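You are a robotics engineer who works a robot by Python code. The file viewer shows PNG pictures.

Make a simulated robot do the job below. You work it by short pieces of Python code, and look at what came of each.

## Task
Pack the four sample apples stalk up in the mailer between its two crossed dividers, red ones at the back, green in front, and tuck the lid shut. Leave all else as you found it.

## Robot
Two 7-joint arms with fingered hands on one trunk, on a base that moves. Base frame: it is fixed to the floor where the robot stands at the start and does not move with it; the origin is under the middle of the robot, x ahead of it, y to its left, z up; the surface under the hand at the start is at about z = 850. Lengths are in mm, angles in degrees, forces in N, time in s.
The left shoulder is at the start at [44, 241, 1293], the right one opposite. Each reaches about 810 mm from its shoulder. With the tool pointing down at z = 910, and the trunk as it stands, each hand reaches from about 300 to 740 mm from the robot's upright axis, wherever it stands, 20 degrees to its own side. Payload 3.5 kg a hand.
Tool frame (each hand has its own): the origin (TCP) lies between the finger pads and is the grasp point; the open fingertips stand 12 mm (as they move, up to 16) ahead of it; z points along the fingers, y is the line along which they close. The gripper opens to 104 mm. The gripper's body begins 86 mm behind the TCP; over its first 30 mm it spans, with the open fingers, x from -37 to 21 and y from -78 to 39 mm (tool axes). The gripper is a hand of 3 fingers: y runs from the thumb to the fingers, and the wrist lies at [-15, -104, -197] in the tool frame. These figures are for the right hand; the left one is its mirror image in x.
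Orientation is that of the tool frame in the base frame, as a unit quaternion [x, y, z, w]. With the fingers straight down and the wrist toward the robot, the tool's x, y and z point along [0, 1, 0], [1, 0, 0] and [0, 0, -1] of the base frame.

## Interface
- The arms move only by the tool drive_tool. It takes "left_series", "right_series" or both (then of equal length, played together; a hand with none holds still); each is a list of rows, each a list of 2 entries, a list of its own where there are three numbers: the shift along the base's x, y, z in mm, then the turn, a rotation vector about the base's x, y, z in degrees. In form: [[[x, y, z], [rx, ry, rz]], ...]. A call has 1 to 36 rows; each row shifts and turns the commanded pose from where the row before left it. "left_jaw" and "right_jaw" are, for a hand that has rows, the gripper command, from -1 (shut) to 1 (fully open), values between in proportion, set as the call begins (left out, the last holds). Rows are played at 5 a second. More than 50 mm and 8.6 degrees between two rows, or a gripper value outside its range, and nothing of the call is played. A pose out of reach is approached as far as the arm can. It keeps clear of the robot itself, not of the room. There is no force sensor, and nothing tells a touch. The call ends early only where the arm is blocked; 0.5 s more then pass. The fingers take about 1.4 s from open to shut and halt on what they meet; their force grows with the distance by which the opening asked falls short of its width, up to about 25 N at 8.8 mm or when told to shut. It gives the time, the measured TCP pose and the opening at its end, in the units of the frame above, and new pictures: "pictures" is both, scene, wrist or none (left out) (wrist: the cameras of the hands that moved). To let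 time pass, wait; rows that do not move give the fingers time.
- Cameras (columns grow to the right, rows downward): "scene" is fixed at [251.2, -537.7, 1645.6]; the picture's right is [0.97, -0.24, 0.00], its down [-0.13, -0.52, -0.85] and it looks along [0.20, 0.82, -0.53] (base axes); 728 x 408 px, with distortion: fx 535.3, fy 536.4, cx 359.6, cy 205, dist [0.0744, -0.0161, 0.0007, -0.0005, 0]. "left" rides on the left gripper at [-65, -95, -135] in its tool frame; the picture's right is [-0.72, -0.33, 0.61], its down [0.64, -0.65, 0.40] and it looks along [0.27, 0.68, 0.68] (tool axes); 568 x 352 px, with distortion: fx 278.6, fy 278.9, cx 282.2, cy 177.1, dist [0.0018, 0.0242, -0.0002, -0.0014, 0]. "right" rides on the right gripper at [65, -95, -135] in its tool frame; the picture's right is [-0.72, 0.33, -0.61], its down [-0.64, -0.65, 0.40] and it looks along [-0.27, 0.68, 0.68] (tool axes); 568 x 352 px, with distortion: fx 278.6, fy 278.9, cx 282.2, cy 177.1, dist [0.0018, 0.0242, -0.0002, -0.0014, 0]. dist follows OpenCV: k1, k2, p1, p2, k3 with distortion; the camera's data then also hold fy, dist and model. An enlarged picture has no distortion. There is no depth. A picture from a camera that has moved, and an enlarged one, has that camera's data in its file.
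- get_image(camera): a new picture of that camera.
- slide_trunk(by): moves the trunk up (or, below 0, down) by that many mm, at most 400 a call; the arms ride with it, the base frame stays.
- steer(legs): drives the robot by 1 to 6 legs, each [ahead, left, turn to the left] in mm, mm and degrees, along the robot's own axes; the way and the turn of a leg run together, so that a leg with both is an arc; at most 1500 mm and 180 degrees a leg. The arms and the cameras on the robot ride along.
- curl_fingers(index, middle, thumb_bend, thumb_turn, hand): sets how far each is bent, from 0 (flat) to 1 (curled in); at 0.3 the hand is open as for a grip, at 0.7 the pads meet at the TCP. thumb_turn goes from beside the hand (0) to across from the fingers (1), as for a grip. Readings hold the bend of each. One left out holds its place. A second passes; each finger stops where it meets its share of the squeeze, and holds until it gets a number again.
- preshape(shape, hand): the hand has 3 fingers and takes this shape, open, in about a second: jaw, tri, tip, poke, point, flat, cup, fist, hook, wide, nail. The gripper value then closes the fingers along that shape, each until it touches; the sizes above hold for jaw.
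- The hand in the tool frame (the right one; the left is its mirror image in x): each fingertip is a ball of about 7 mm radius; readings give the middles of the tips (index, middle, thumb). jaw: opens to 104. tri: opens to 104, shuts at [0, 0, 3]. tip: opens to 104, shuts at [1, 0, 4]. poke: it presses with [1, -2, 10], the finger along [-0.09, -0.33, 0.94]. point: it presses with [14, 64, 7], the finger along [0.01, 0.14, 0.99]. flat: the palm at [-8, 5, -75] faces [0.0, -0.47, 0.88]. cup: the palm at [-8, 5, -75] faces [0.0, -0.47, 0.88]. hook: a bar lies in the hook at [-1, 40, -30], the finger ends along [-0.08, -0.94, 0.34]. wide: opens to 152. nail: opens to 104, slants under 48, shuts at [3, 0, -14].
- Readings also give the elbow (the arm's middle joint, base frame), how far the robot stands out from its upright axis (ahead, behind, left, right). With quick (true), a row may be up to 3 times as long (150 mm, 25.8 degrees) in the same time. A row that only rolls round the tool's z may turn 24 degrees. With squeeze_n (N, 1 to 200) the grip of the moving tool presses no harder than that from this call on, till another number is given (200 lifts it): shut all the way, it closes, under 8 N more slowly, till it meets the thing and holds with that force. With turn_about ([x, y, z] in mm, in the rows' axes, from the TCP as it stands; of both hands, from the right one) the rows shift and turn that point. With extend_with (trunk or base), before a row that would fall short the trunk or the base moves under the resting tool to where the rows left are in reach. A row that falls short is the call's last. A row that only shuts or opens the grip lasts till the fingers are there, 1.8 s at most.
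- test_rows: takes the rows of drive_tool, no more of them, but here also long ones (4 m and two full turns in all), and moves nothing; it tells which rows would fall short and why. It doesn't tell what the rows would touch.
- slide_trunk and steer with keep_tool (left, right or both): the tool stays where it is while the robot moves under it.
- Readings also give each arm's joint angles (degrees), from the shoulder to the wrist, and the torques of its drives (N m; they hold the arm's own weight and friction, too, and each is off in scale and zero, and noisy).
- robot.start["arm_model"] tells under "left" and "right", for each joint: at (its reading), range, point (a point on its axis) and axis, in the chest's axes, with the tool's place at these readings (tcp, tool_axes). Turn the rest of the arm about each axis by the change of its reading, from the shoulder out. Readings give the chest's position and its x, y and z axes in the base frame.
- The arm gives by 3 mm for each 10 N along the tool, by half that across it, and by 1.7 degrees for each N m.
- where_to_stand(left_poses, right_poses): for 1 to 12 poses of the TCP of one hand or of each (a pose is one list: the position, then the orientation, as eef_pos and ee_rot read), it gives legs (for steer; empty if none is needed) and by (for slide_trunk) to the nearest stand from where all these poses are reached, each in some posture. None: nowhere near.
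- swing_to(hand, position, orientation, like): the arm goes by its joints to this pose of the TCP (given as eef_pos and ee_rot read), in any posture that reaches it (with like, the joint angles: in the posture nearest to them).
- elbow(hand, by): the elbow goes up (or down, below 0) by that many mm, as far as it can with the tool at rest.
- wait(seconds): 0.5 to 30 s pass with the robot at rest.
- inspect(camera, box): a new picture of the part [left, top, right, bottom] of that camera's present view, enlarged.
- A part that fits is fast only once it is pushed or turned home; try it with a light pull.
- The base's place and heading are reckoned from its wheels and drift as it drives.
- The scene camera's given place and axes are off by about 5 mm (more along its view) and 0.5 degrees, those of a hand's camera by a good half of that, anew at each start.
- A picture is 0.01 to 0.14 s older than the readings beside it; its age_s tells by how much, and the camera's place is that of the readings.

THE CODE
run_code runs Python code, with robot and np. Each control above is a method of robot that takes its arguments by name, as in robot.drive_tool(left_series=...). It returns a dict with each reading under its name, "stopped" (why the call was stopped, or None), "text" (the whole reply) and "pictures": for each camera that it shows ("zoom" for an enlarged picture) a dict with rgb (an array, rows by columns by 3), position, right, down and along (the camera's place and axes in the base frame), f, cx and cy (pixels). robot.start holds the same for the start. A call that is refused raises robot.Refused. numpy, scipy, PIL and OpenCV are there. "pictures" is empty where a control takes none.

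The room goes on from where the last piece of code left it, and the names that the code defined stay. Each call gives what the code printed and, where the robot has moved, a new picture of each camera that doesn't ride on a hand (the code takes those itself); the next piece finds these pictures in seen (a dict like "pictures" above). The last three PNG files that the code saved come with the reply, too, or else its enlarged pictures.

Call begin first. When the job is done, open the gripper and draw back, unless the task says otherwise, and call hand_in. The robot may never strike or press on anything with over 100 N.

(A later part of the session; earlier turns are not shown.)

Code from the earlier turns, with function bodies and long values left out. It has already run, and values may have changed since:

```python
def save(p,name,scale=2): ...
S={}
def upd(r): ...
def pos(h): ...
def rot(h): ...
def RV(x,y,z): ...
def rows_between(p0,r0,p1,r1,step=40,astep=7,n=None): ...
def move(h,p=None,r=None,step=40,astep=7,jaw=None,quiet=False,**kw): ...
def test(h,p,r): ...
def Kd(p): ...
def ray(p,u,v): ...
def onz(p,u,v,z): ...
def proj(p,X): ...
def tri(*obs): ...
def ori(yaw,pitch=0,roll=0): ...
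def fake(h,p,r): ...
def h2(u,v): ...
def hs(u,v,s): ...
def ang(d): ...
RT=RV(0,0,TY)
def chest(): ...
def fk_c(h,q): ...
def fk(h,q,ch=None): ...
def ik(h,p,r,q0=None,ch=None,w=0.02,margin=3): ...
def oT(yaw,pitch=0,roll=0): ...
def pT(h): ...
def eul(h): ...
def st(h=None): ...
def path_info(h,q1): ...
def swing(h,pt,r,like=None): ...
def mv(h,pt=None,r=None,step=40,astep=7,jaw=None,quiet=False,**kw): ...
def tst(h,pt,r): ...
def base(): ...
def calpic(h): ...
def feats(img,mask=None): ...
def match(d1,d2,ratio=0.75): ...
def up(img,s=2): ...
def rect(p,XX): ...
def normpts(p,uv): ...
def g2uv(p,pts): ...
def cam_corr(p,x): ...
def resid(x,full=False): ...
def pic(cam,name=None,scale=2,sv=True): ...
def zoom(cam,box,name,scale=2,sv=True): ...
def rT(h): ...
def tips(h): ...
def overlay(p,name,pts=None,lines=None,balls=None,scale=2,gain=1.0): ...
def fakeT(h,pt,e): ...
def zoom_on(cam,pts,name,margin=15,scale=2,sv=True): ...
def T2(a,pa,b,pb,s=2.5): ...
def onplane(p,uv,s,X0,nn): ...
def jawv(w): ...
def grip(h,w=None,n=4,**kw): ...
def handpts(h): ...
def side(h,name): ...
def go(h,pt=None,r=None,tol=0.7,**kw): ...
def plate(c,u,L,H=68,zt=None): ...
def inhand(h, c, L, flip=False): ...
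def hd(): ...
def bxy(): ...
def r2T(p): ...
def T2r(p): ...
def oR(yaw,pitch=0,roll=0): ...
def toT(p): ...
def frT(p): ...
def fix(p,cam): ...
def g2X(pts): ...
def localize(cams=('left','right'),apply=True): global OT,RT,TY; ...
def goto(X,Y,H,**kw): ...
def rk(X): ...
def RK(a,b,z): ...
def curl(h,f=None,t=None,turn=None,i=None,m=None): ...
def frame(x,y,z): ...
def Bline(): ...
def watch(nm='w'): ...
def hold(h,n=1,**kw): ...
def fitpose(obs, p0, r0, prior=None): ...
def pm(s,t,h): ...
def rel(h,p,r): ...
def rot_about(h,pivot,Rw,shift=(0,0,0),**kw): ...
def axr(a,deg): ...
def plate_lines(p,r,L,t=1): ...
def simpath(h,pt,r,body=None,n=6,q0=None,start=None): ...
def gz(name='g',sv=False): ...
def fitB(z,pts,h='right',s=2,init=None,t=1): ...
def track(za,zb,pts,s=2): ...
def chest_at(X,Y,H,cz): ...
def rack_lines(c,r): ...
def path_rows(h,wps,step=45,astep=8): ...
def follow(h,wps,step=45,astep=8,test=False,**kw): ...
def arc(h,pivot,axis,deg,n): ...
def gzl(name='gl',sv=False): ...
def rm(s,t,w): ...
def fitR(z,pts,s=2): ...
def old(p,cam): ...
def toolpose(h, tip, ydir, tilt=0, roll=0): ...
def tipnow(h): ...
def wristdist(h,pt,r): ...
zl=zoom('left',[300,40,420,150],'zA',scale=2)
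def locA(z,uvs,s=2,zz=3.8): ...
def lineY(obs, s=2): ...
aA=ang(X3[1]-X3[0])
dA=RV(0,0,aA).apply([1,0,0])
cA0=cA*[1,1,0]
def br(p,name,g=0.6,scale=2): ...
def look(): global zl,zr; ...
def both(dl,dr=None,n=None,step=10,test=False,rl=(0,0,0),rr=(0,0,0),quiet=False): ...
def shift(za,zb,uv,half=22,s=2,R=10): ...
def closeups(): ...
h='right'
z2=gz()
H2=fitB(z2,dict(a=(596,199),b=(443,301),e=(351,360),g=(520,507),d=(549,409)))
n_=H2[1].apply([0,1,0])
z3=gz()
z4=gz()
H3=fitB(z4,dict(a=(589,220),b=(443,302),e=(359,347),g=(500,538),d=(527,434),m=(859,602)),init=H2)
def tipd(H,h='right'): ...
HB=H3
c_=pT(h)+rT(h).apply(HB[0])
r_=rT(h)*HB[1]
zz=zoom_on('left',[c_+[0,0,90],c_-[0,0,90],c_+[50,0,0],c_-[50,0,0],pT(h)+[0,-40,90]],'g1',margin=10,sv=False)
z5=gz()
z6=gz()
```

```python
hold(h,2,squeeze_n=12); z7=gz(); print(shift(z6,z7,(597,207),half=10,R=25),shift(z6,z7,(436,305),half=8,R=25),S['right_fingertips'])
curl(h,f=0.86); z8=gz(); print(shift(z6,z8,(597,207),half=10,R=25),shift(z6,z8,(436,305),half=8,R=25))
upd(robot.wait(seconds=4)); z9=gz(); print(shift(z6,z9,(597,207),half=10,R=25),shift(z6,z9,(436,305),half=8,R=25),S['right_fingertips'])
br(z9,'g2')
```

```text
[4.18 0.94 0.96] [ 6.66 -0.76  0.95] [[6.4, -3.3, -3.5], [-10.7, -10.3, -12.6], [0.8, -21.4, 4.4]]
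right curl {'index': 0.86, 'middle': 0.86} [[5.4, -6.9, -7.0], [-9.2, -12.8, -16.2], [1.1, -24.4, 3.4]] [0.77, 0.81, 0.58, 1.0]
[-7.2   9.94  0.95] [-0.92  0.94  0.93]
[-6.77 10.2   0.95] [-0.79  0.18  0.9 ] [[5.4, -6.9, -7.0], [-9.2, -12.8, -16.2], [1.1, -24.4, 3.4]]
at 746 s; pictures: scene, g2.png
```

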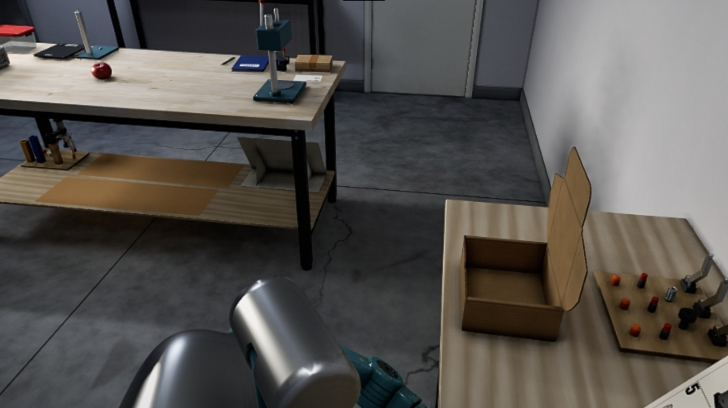

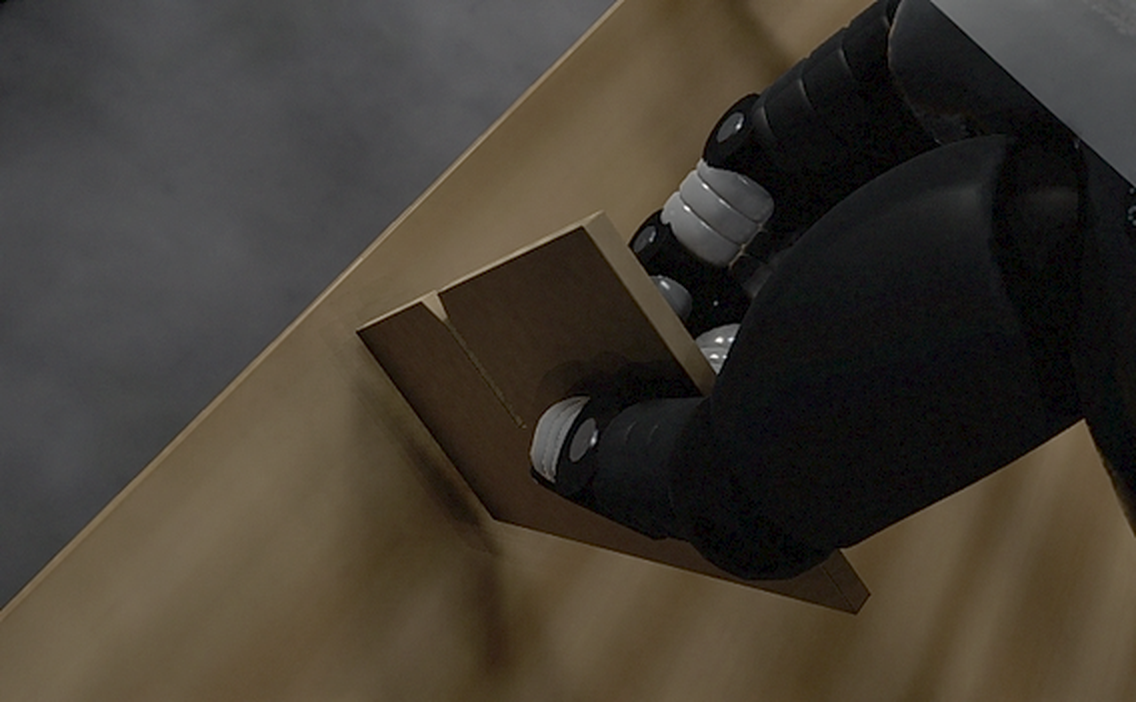

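```python
HB=fitB(z9,dict(a=(581,224),b=(439,292),e=(356,331),g=(495,519),d=(524,428),m=(855,614)),init=HB); tipd(HB)
print(tipnow(h)[0], tipnow(h)[1].as_matrix().T)
mv(h,pT(h)+[0,0,25],quiet=True)
look()
print('A guess',cA0,dA,aA)
for tilt in (0,-4,-8):
    pt,r=toolpose('right',cA0-dA*95+[0,0,5],aA+180,tilt,0); print(tilt,pt,wristdist('right',pt,r))
for tilt in (0,4,8):
    pt,r=toolpose('left',cA0+dA*95+[0,0,5],aA+180,tilt,0); print(tilt,pt,wristdist('left',pt,r))
```

```text
fit rms 0.95 max 2.4
in hand: centre [-3.68 -6.17 43.85] long [-0.04  0.24  0.97] width [ 0.95  0.3  -0.03] tip [ -7.11  12.9  122.5 ]
tips (s along, n, w) [[-49.9, -8.7, 10.0], [-59.6, -9.8, -5.4], [-43.8, 8.7, 0.3]]
[[ 610.35 -105.24  229.62]
 [ 577.08  -98.28  230.55]
 [ 643.62 -112.2   228.69]] [[-0.02  0.03 -1.  ]
 [-0.21 -0.98 -0.03]
 [-0.98  0.2   0.03]]
A guess [316.78   9.47   0.  ] [0.04 1.   0.  ] 87.7300696576261
0 [306.85 -70.21 127.28] 562.2604124318683
-4 [306.51 -78.77 128.03] 563.1022347890257
-8 [306.17 -87.36 128.18] 566.5528313614019
0 [319.58  99.29 178.36] 570.4798506430304
4 [320.06 111.39 178.29] 575.276018267035
8 [320.54 123.45 177.38] 582.8943238257629
at 747 s; pictures: scene, zl.png, zr.png
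```

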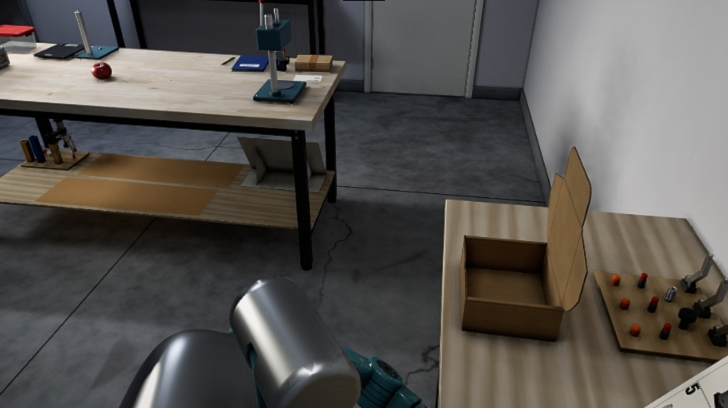

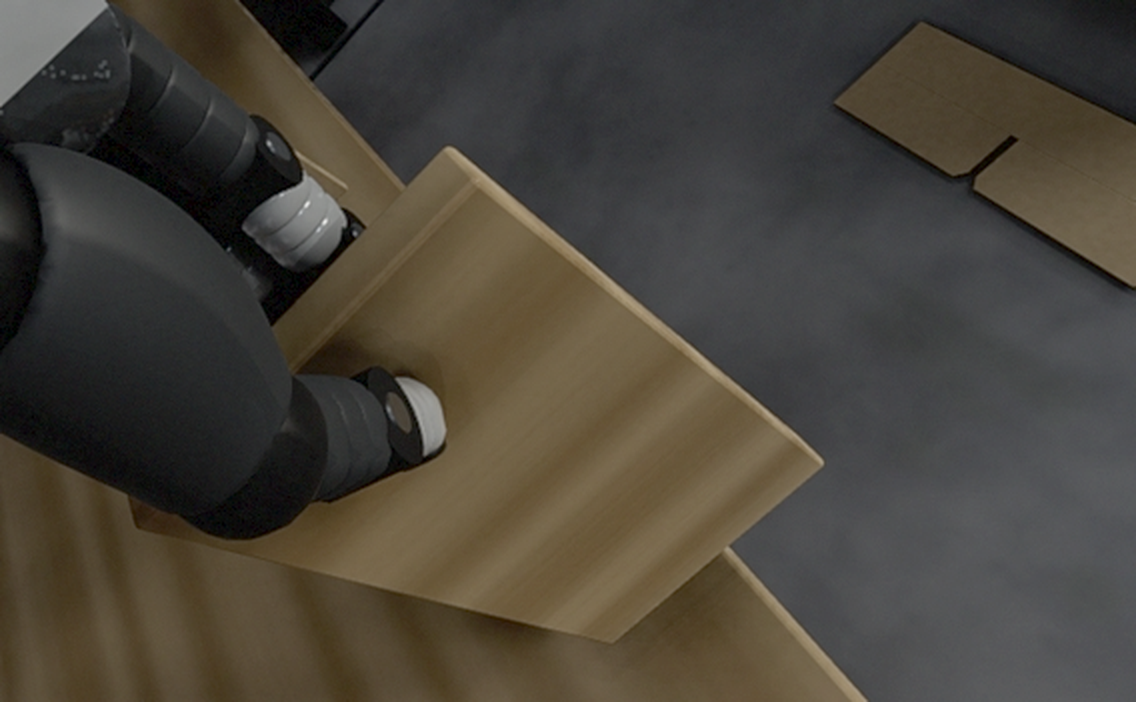

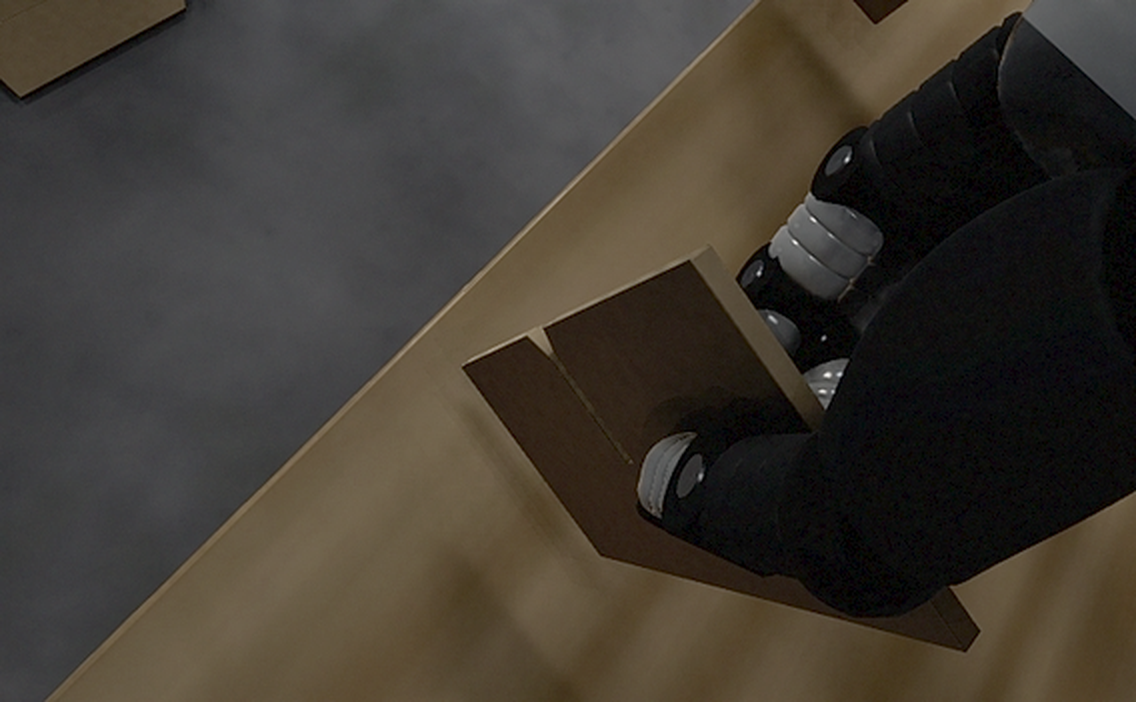

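```python
HR_=fitR(zl,dict(a=(479,178),a2=(449,146),b=(823,464),c=(612,643),d=(136,526)))
print(S['left_fingertips'])
def bothto(pl,rl,pr,rr,step=12,astep=2.5,test=False,quiet=False):
    dl=np.array(pl)-pT('left'); dr=np.array(pr)-pT('right')
    wl=(RT.inv()*rl*rT('left').inv()).as_rotvec(degrees=True); wr=(RT.inv()*rr*rT('right').inv()).as_rotvec(degrees=True)
    n=int(np.ceil(max(np.linalg.norm(dl)/step,np.linalg.norm(dr)/step,np.linalg.norm(wl)/astep,np.linalg.norm(wr)/astep,1)))
    both(dl,dr,n=min(n,36),test=test,rl=wl,rr=wr,quiet=quiet)
cA=cA0-dA*7
L1=toolpose('left',cA+dA*115+[0,0,255],aA+180,2,0); R1=toolpose('right',cA-dA*115+[0,0,255],aA+180,-3,0)
bothto(*L1,*R1,test=True)
bothto(*L1,*R1)
L1=toolpose('left',cA+dA*115+[0,0,70],aA+180,2,0); R1=toolpose('right',cA-dA*115+[0,0,70],aA+180,-3,0)
bothto(*L1,*R1,test=True)
bothto(*L1,*R1)
pl=pic('left',sv=False); pr=pic('right',sv=False); br(pl,'left'); br(pr,'right')
```

```text
fit rms 1.03 max 1.8
rack in hand: centre [-1.87 -9.87 75.58] long [-0.01 -0.06  1.  ] width [-0.99  0.14  0.  ] tip [ -2.59 -15.89 173.39]
[[-6.0, 6.6, 4.6], [11.5, 5.0, 3.7], [-0.3, -14.3, 3.3]]
every row is in reach
left fingertips at the last pose, as now bent (base frame): [[328.0, -25.0, 426.0], [343.0, -32.0, 426.0], [345.0, -10.0, 425.0]]
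right fingertips at the last pose, as now bent (base frame): [[231.0, -221.0, 388.0], [245.0, -228.0, 398.0], [232.0, -240.0, 381.0]]
rows 26 time 5.8 [] gap [ 16.23 219.32  51.1 ]
left T [321.  116.1 430.4] ypr [-100.5    5.1    0.5] w 4.6 q [54, 37, -82, 117, 61, -51, -47] elb [230. 476. 667.] stop None
right T [ 304.8 -103.2  379.3] ypr [105.8 -11.    1.7] w 4.6 q [18, 56, -60, 126, -149, 48, 149] elb [ 300. -412.  710.] stop None
every row is in reach
left fingertips at the last pose, as now bent (base frame): [[330.0, -23.0, 240.0], [345.0, -31.0, 240.0], [347.0, -8.0, 239.0]]
right fingertips at the last pose, as now bent (base frame): [[231.0, -222.0, 201.0], [245.0, -228.0, 211.0], [232.0, -240.0, 194.0]]
rows 16 time 3.7 [] gap [ 16.8  219.78  52.4 ]
left T [321.7 118.1 244. ] ypr [-99.7   6.    0.8] w 4.8 q [46, 21, -83, 68, 86, -34, -92] elb [225. 395. 618.] stop None
right T [ 304.9 -101.6  191.6] ypr [105.8 -10.5   1. ] w 4.6 q [29, 35, -75, 74, -131, 21, 124] elb [ 309. -317.  631.] stop None
at 756 s; pictures: scene, left.png, right.png
```

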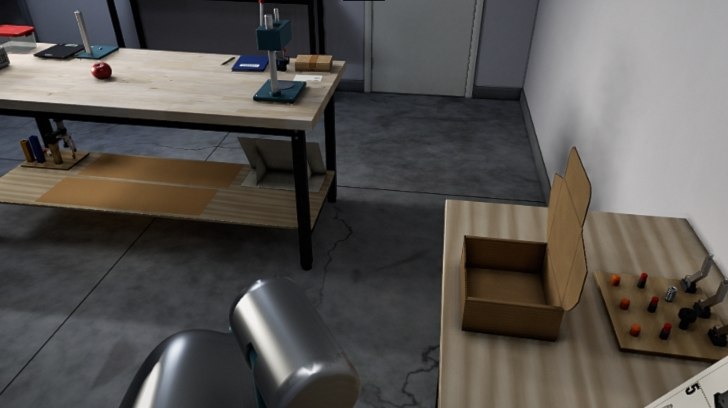

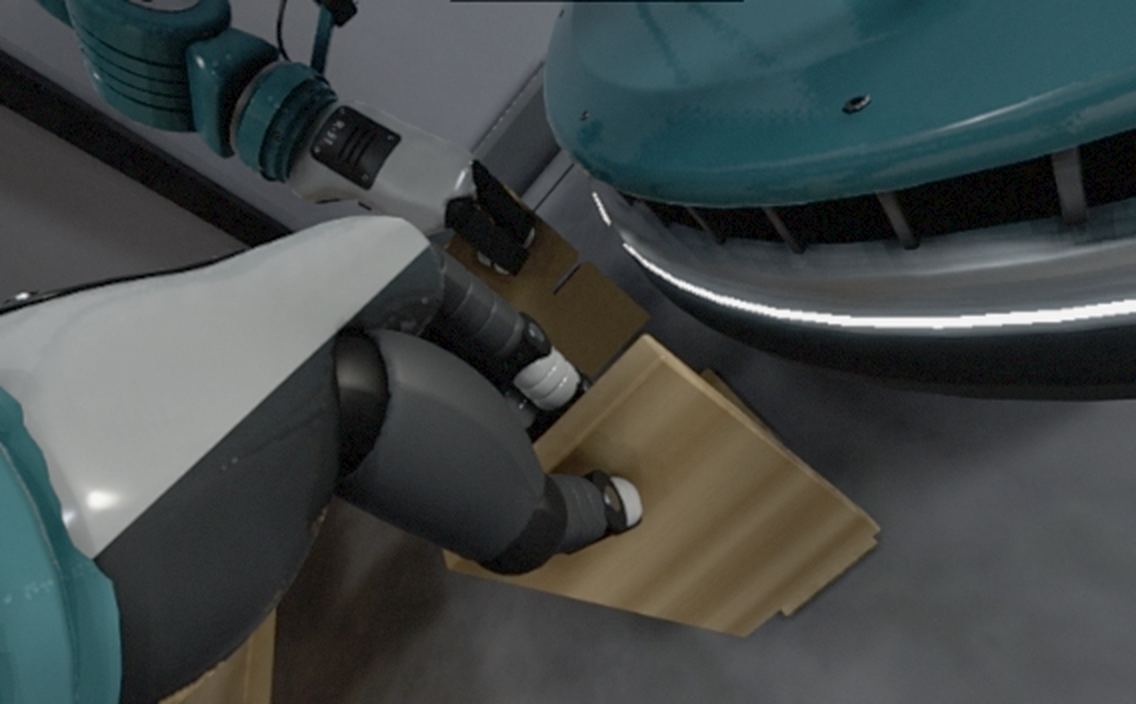

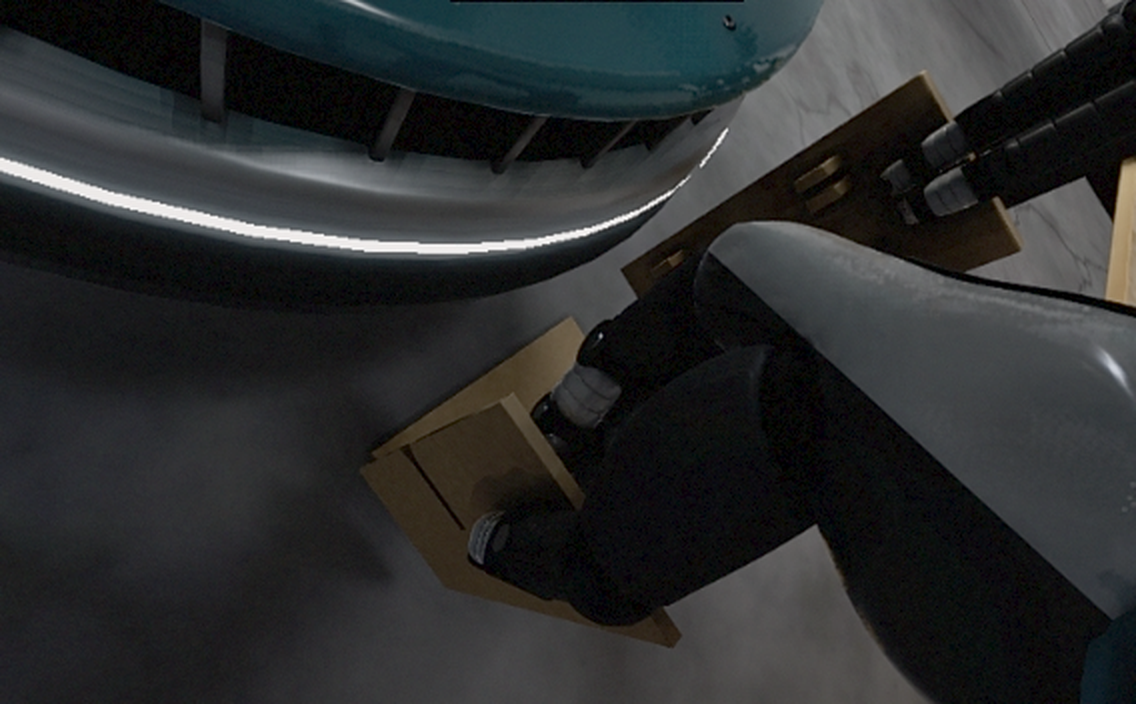

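```python
look()
print(locA(pr,[(372,453),(570,317)])); print(locA(pl,[(707,368),(880,543),(787,617)]))
print(tipnow('left')[0],tipnow('right')[0])
```

```text
[[276.75 -82.51   3.8 ]
 [286.15  98.52   3.8 ]]
[[276.75 -82.51   3.8 ]
 [286.15  98.52   3.8 ]]
[[276.79 -81.81   3.8 ]
 [284.03 102.31   3.8 ]
 [354.31  98.14   3.8 ]]
[[276.79 -81.81   3.8 ]
 [284.03 102.31   3.8 ]
 [354.31  98.14   3.8 ]]
[[321.14 115.93  69.88]
 [277.66 117.3   69.85]
 [364.62 114.57  69.91]] [[ 312.21 -109.67   68.7 ]
 [ 278.23 -108.45   68.47]
 [ 346.18 -110.89   68.93]]
at 756 s; pictures: zl.png, zr.png
```

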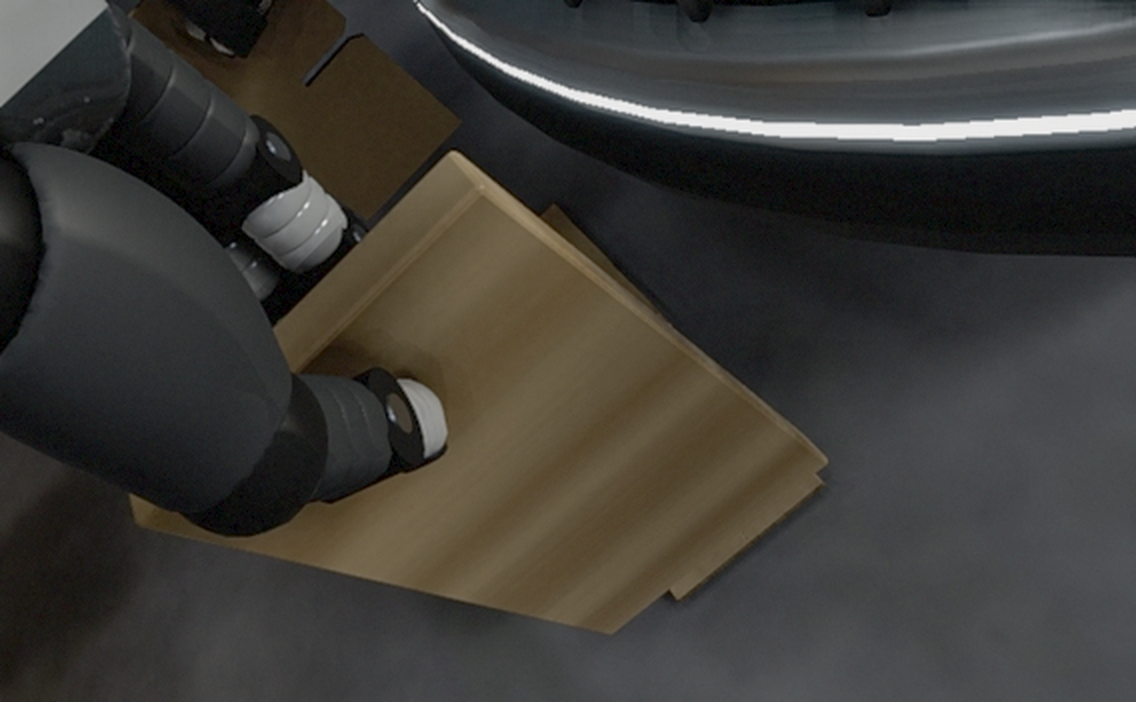

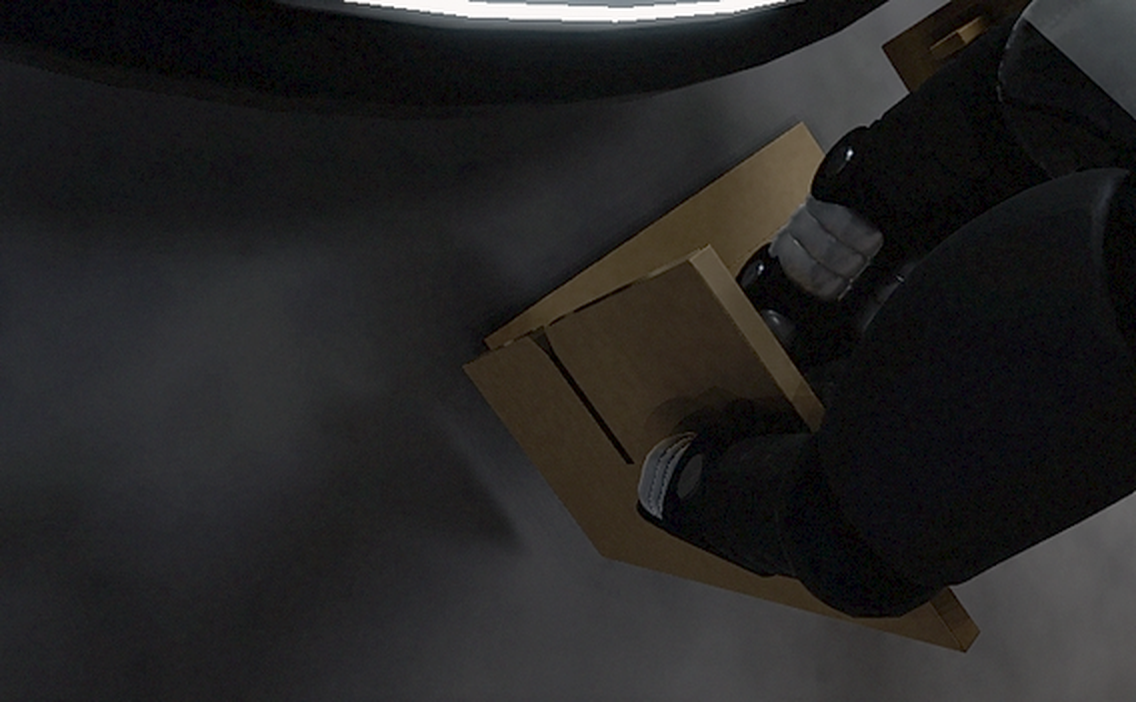

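```python
cA0=np.array([314.9,7.6,0]); aA=87.4; dA=RV(0,0,aA).apply([1,0,0]); cA=cA0
HR_=fitR(zl,dict(a=(484,182),a2=(452,150),b=(828,462),c=(612,633),d=(138,523)))
za=zl; upd(robot.wait(seconds=3)); look()
print(shift(za,zl,(610,628),half=8),shift(za,zl,(458,160),half=8),S['left_fingertips'],S['left_bend'])
```

```text
fit rms 1.21 max 2.4
rack in hand: centre [-1.95 -9.27 76.36] long [-0.02 -0.06  1.  ] width [-0.99  0.11 -0.01] tip [ -3.51 -14.7  174.2 ]
[0.39 2.01 0.95] [-1.27 -1.2   0.98] [[-5.9, 5.6, 4.4], [10.9, 4.4, 3.8], [-0.1, -15.9, 3.4]] [0.7, 0.71, 0.64, 1.0]
at 759 s; pictures: scene, zl.png, zr.png
```

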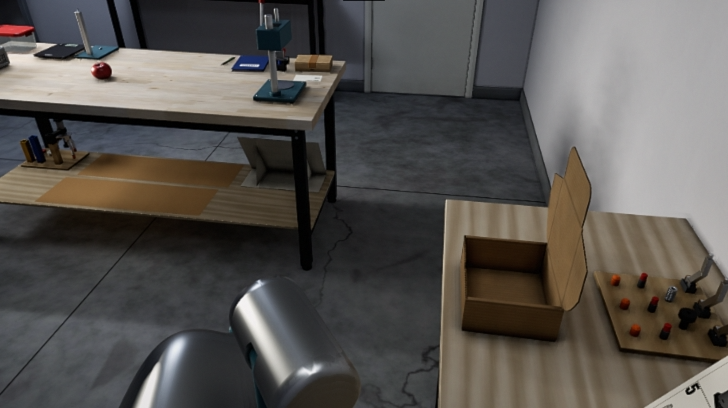

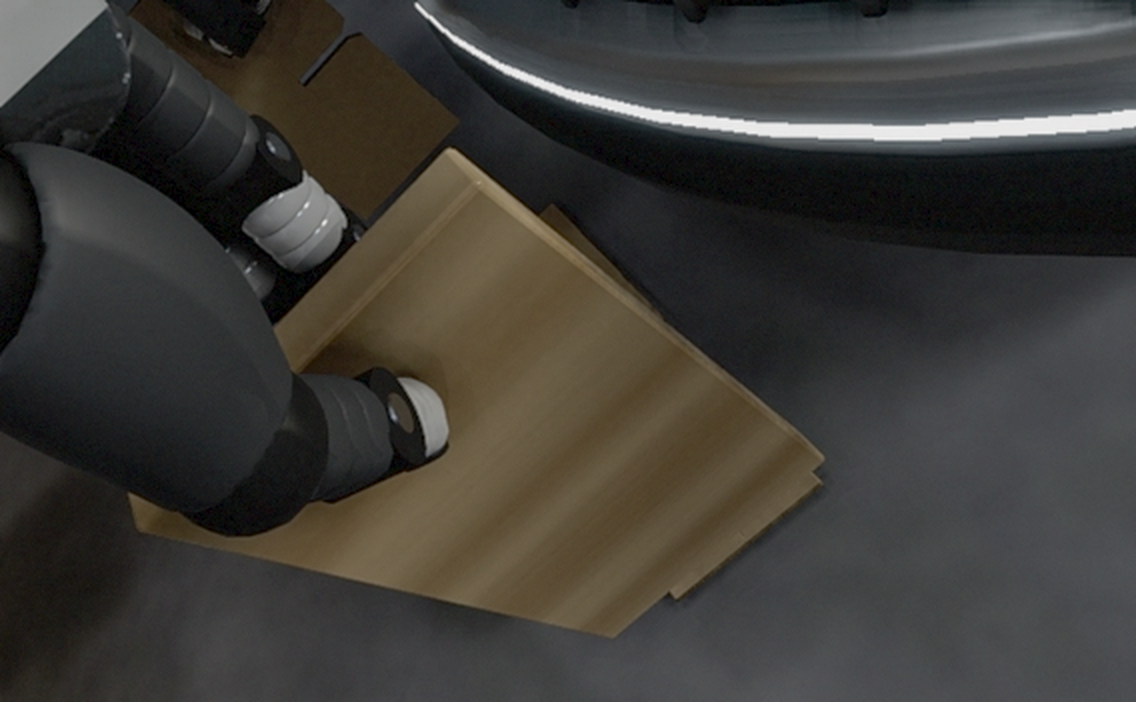

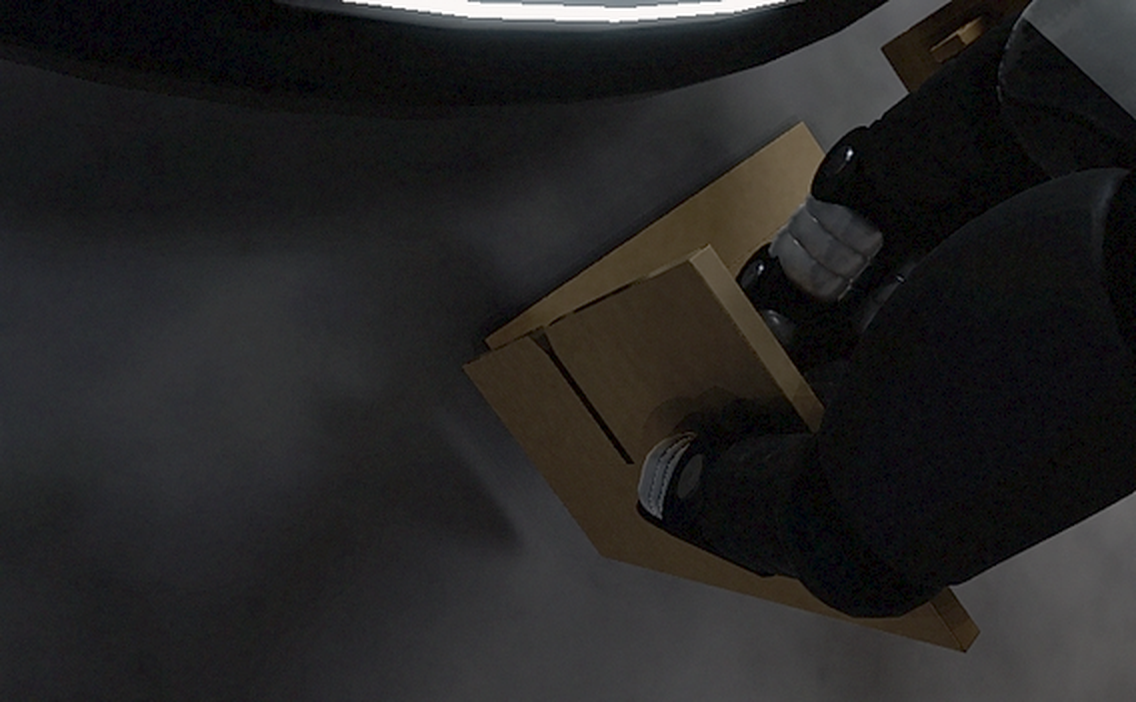

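```python
def tongs(dl,zl_,dr,zr_,tl=4,tr=-3):
    return (*toolpose('left',cA+dA*dl+[0,0,zl_],aA+180,tl,0),*toolpose('right',cA-dA*dr+[0,0,zr_],aA+180,tr,0))
bothto(*tongs(105,13,103,11),test=True)
bothto(*tongs(105,13,103,11),step=8,quiet=True); bothto(*tongs(105,13,103,11),quiet=True); st()
print(tipnow('left')[0],tipnow('right')[0])
z0=gz(); h='right'
for k in range(8):
    mv(h,pT(h)+[0,0,-1.5],quiet=True)
    z1=gz(); s1=shift(z0,z1,(523,420),half=10); s2=shift(z0,z1,(590,240),half=8)
    print(np.round(tipnow(h)[0][:,2],1),s1,s2,S['right_fingertips'])
    if np.hypot(*s2[:2])>0.7: break
br(z1,'g'); closeups()
```

```text
every row is in reach
left fingertips at the last pose, as now bent (base frame): [[330.0, -21.0, 184.0], [345.0, -28.0, 184.0], [347.0, -6.0, 182.0]]
right fingertips at the last pose, as now bent (base frame): [[236.0, -207.0, 143.0], [250.0, -213.0, 152.0], [237.0, -226.0, 136.0]]
left T [320.6 121.2 187.7] ypr [-99.4   6.8   1.5] w 4.6 q [42, 9, -73, 40, 100, -38, -123] elb [222. 330. 606.] stop None
right T [303.1 -88.1 132.8] ypr [105.2 -10.8   1.8] w 4.6 q [34, 20, -82, 44, -85, 13, 82] elb [ 313. -243.  605.] stop None
[[320.69 114.88  12.96]
 [277.25 117.13  12.81]
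 [364.14 112.63  13.1 ]] [[308.99 -97.18   9.9 ]
 [275.03 -95.58  10.02]
 [342.95 -98.79   9.78]]
[8.8 8.9 8.7] [0.02 0.01 0.99] [-0.05  0.08  0.97] [[5.4, -6.9, -7.0], [-9.2, -12.8, -16.2], [1.1, -24.4, 3.4]]
[5.7 5.7 5.7] [0.02 0.01 0.98] [-0.02  0.05  0.96] [[5.4, -6.9, -7.0], [-9.2, -12.8, -16.2], [1.1, -24.4, 3.4]]
[3.9 3.9 3.9] [0.02 0.01 0.98] [-0.01  0.04  0.95] [[5.4, -6.9, -7.0], [-9.2, -12.8, -16.2], [1.1, -24.4, 3.4]]
[3.6 3.6 3.6] [0.02 0.03 0.98] [-0.06  0.01  0.94] [[5.4, -6.9, -7.0], [-9.2, -12.8, -16.2], [1.1, -24.4, 3.4]]
[0.6 0.7 0.5] [0.02 0.08 0.98] [-0.13 -0.18  0.92] [[5.4, -6.9, -7.0], [-9.2, -12.8, -16.2], [1.1, -24.4, 3.4]]
[-0.1 -0.1  0. ] [ 0.55 -1.41  0.83] [-0.13 -1.08  0.94] [[5.4, -6.9, -7.0], [-9.7, -12.6, -17.2], [1.1, -24.4, 3.4]]
at 765 s; pictures: scene, g.png, close.png
```

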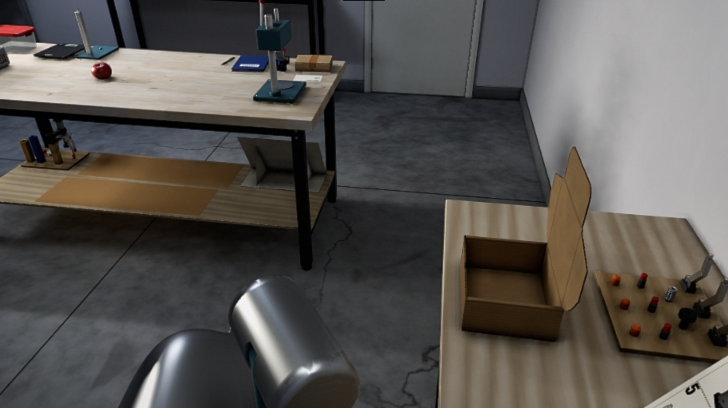

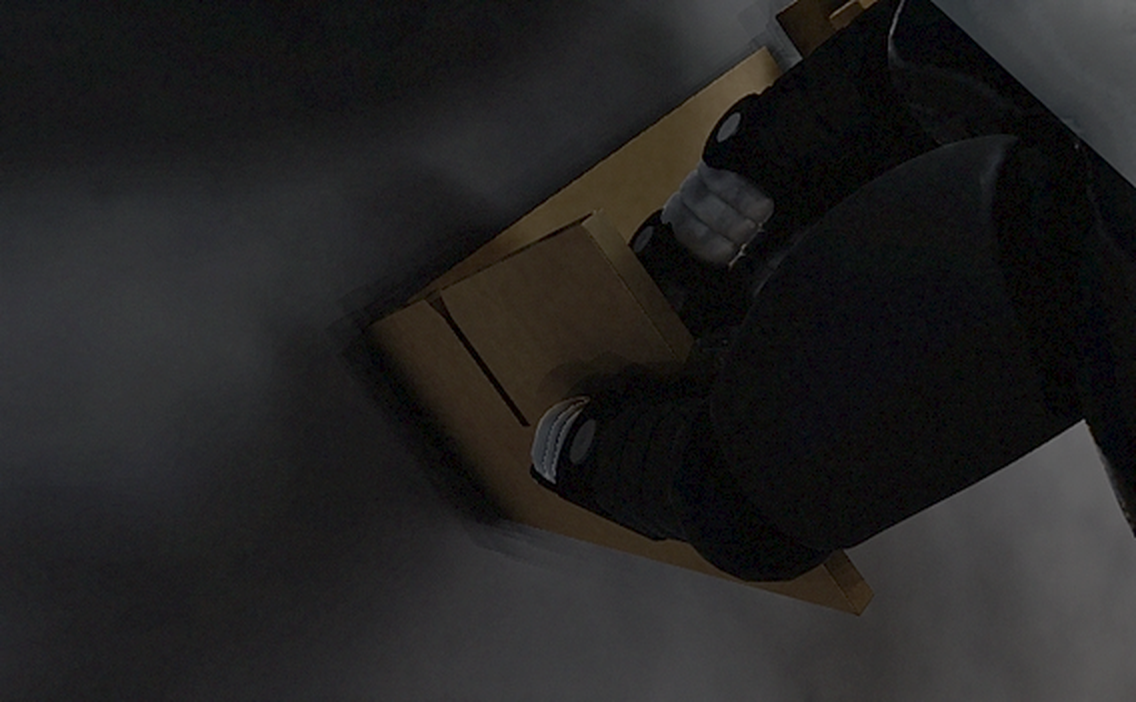

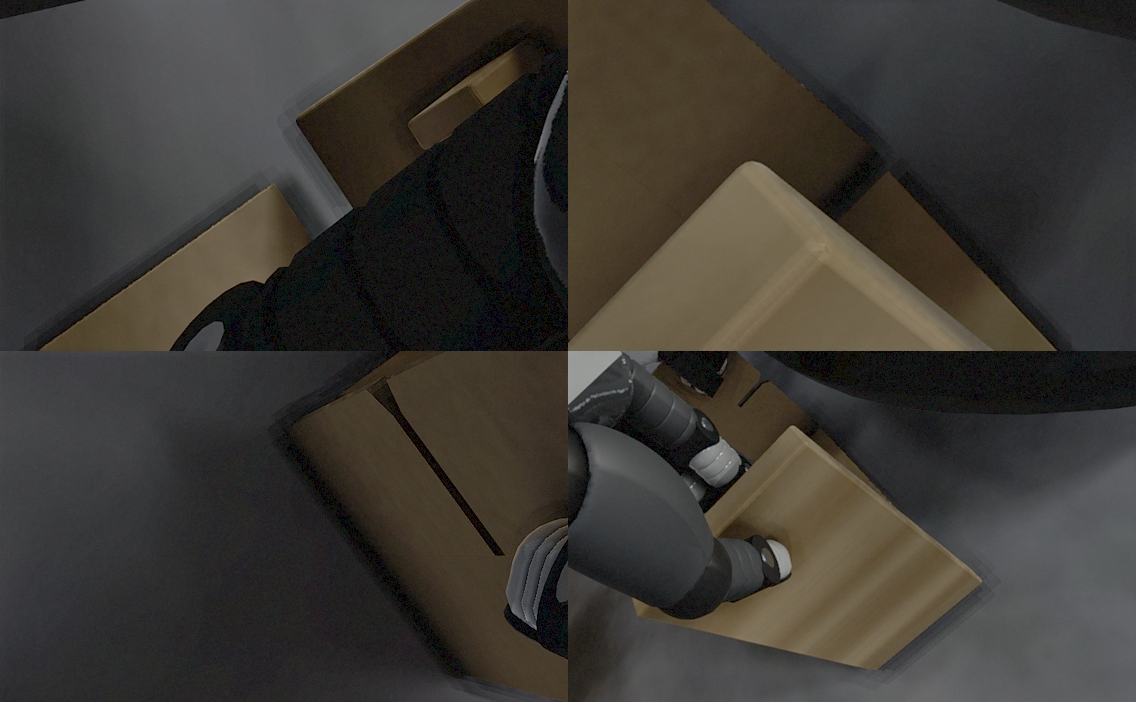

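```python
mv('right',pT('right')+[0,0,0.8],quiet=True); print(tipnow('right')[0])
h='left'
z0=zoom('left',[190,120,530,340],'zl',sv=False); q0=S['left_joint torques']
for k in range(9):
    mv(h,pT(h)+[0,0,-1.5],quiet=True)
    z1=zoom('left',[190,120,530,340],'zl',sv=False); s1=shift(z0,z1,(476,180),half=10); s2=shift(z0,z1,(140,515),half=8); s3=shift(z0,z1,(425,415),half=14)
    print(np.round(tipnow(h)[0][:,2],1),s1,s2,s3,S['left_fingertips'])
    if np.hypot(*s1[:2])>1.2: break
closeups()
```

```text
[[310.79 -97.27  -0.16]
 [276.82 -95.75  -0.25]
 [344.75 -98.78  -0.08]]
[13.1 12.9 13.2] [ 0.01 -0.03  0.99] [ 0.   -0.    0.99] [0.   0.02 1.  ] [[-5.9, 5.6, 4.4], [11.0, 4.9, 3.4], [-0.1, -15.9, 3.4]]
[10.5 10.3 10.6] [-0.08  0.02  0.99] [-0.06 -0.01  0.98] [ 0.01 -0.    1.  ] [[-5.9, 5.6, 4.4], [11.0, 4.9, 3.4], [-0.1, -15.9, 3.4]]
[9.2 9.  9.3] [-0.08  0.05  0.99] [-0.07  0.02  0.99] [ 0.01 -0.    1.  ] [[-5.9, 5.6, 4.4], [11.0, 4.9, 3.4], [-0.1, -15.9, 3.4]]
[7.6 7.4 7.7] [-0.17  0.1   0.99] [-0.    0.    0.99] [0.   0.03 1.  ] [[-5.9, 5.6, 4.4], [11.0, 4.9, 3.4], [-0.1, -15.9, 3.4]]
[5.8 5.6 5.9] [-0.21  0.13  0.99] [-0.01  0.01  0.99] [0.   0.04 1.  ] [[-5.9, 5.6, 4.4], [11.0, 4.9, 3.4], [-0.1, -15.9, 3.4]]
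[4.9 4.7 5. ] [-0.02  0.02  0.99] [-0.08  0.02  0.99] [0.01 0.02 1.  ] [[-5.9, 5.6, 4.4], [11.0, 4.9, 3.4], [-0.1, -15.9, 3.4]]
[3.5 3.5 3.5] [-0.99 -0.99  0.99] [-0.35  0.06  0.96] [ 0.05 -0.12  1.  ] [[-5.9, 5.6, 4.4], [11.0, 4.9, 3.4], [0.9, -15.4, 2.4]]
at 769 s; pictures: scene, close.png
```

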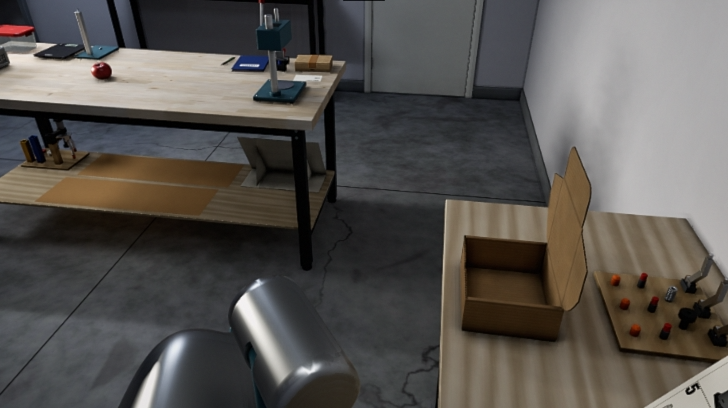

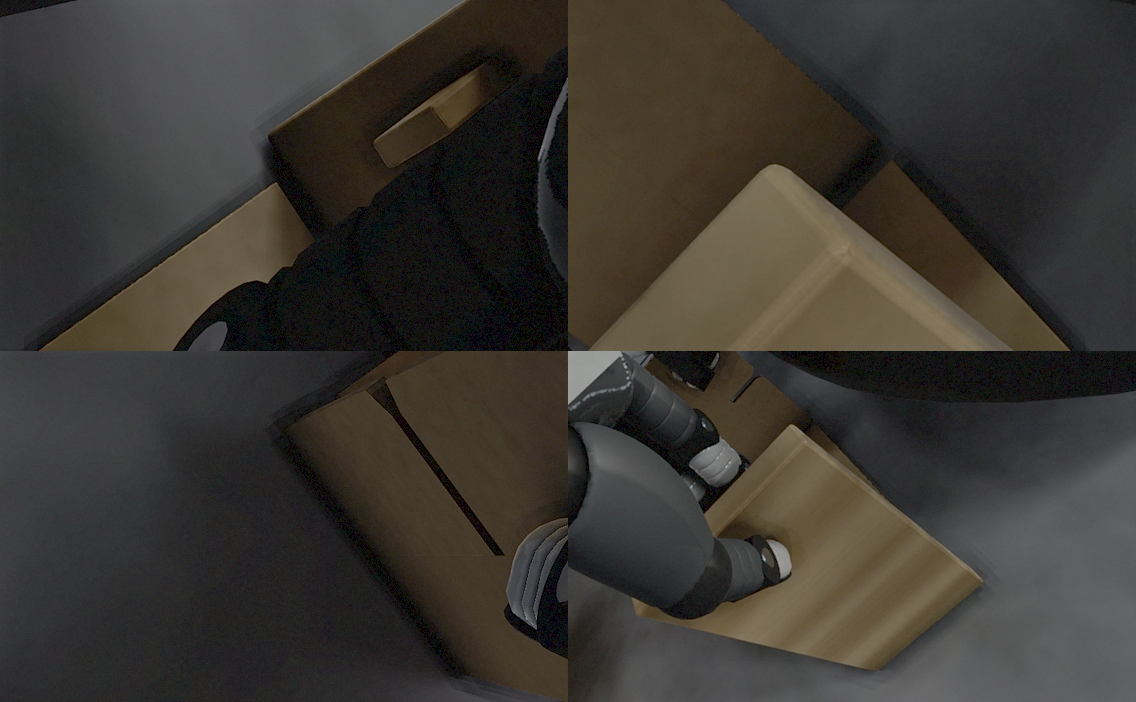

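```python
both([0,0,0.6],[0,0,0.7],quiet=True)
def zlz(): return zoom('left',[190,120,530,340],'zl',sv=False)
zL0=zlz(); zR0=gz()
def defl(tag=''):
    global zL1,zR1
    zL1=zlz(); zR1=gz()
    g=(tipnow('left')[0][0]-tipnow('right')[0][0])@dA-5.9-182
    print(tag,'gap %.1f'%g,'z',np.round([tipnow('left')[0][0][2],tipnow('right')[0][0][2]],1),'L',shift(zL0,zL1,(476,180),half=10,R=18),shift(zL0,zL1,(815,460),half=8,R=18),'R',shift(zR0,zR1,(520,418),half=9,R=18),shift(zR0,zR1,(440,305),half=9,R=18))
defl()
both(-dA*9,dA*9,step=3,quiet=True); defl()
for k in range(4):
    both(-dA*2.5,dA*2.5,quiet=True); defl(k)
closeups()
```

```text
gap 21.1 z [4.  0.1] L [ 0.01 -0.01  1.  ] [0.   0.01 0.99] R [0.   0.02 0.98] [0.   0.   0.98]
 gap 3.0 z [4.2 2.1] L [-3.13 -1.85  0.98] [12.66 12.26  0.94] R [-0.15  0.38  0.93] [-0.    0.11  0.95]
0 gap 0.9 z [3.7 0.5] L [-2.87 -2.13  0.98] [14.27 14.7   0.94] R [-0.02  0.12  0.96] [ 0.14 -0.03  0.93]
1 gap -5.6 z [3.8 0.9] L [-4.2  -2.86  0.97] [18.   17.42  0.89] R [-0.19  0.47  0.92] [-0.06  0.23  0.92]
2 gap -10.5 z [3.4 0.8] L [-4.71 -4.17  0.96] [17.15 18.    0.85] R [0.09 0.56 0.92] [-0.02  0.19  0.92]
3 gap -16.9 z [3.8 1. ] L [-5.92 -5.04  0.96] [17.   17.    0.78] R [-0.98  3.07  0.9 ] [-0.93  1.76  0.9 ]
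at 773 s; pictures: scene, close.png
```

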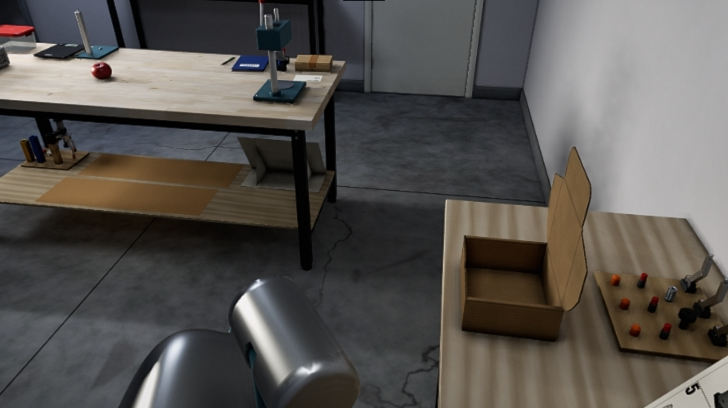

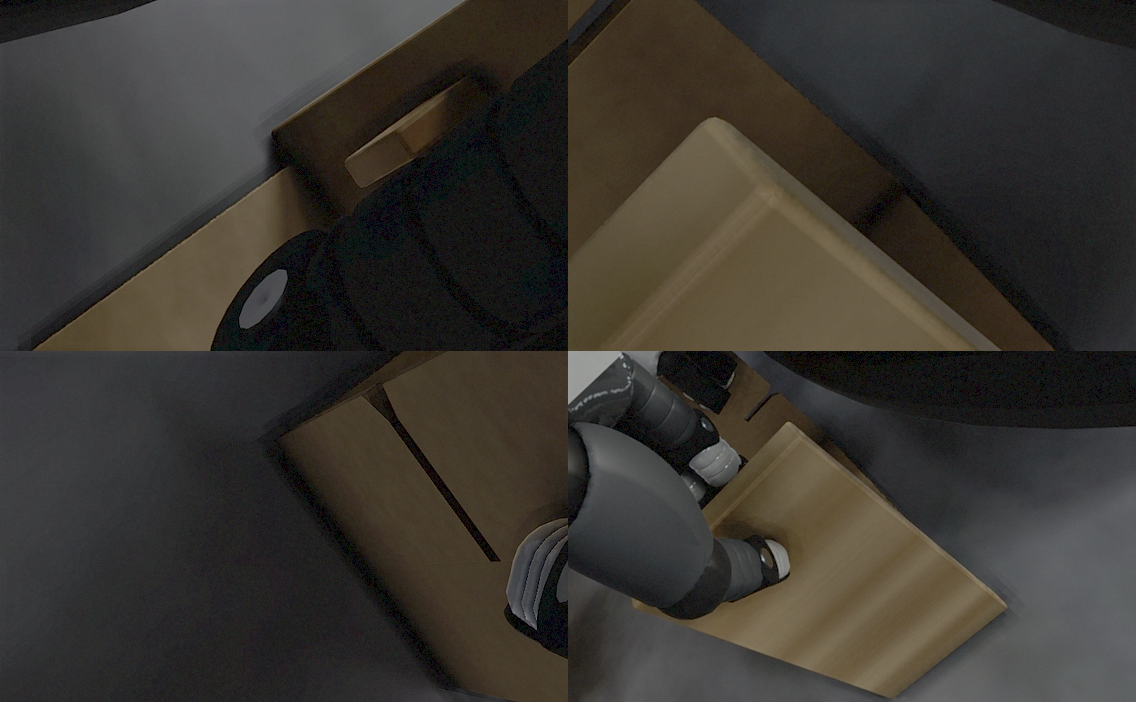

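```python
look()
```

```text
at 773 s; pictures: zl.png, zr.png
```

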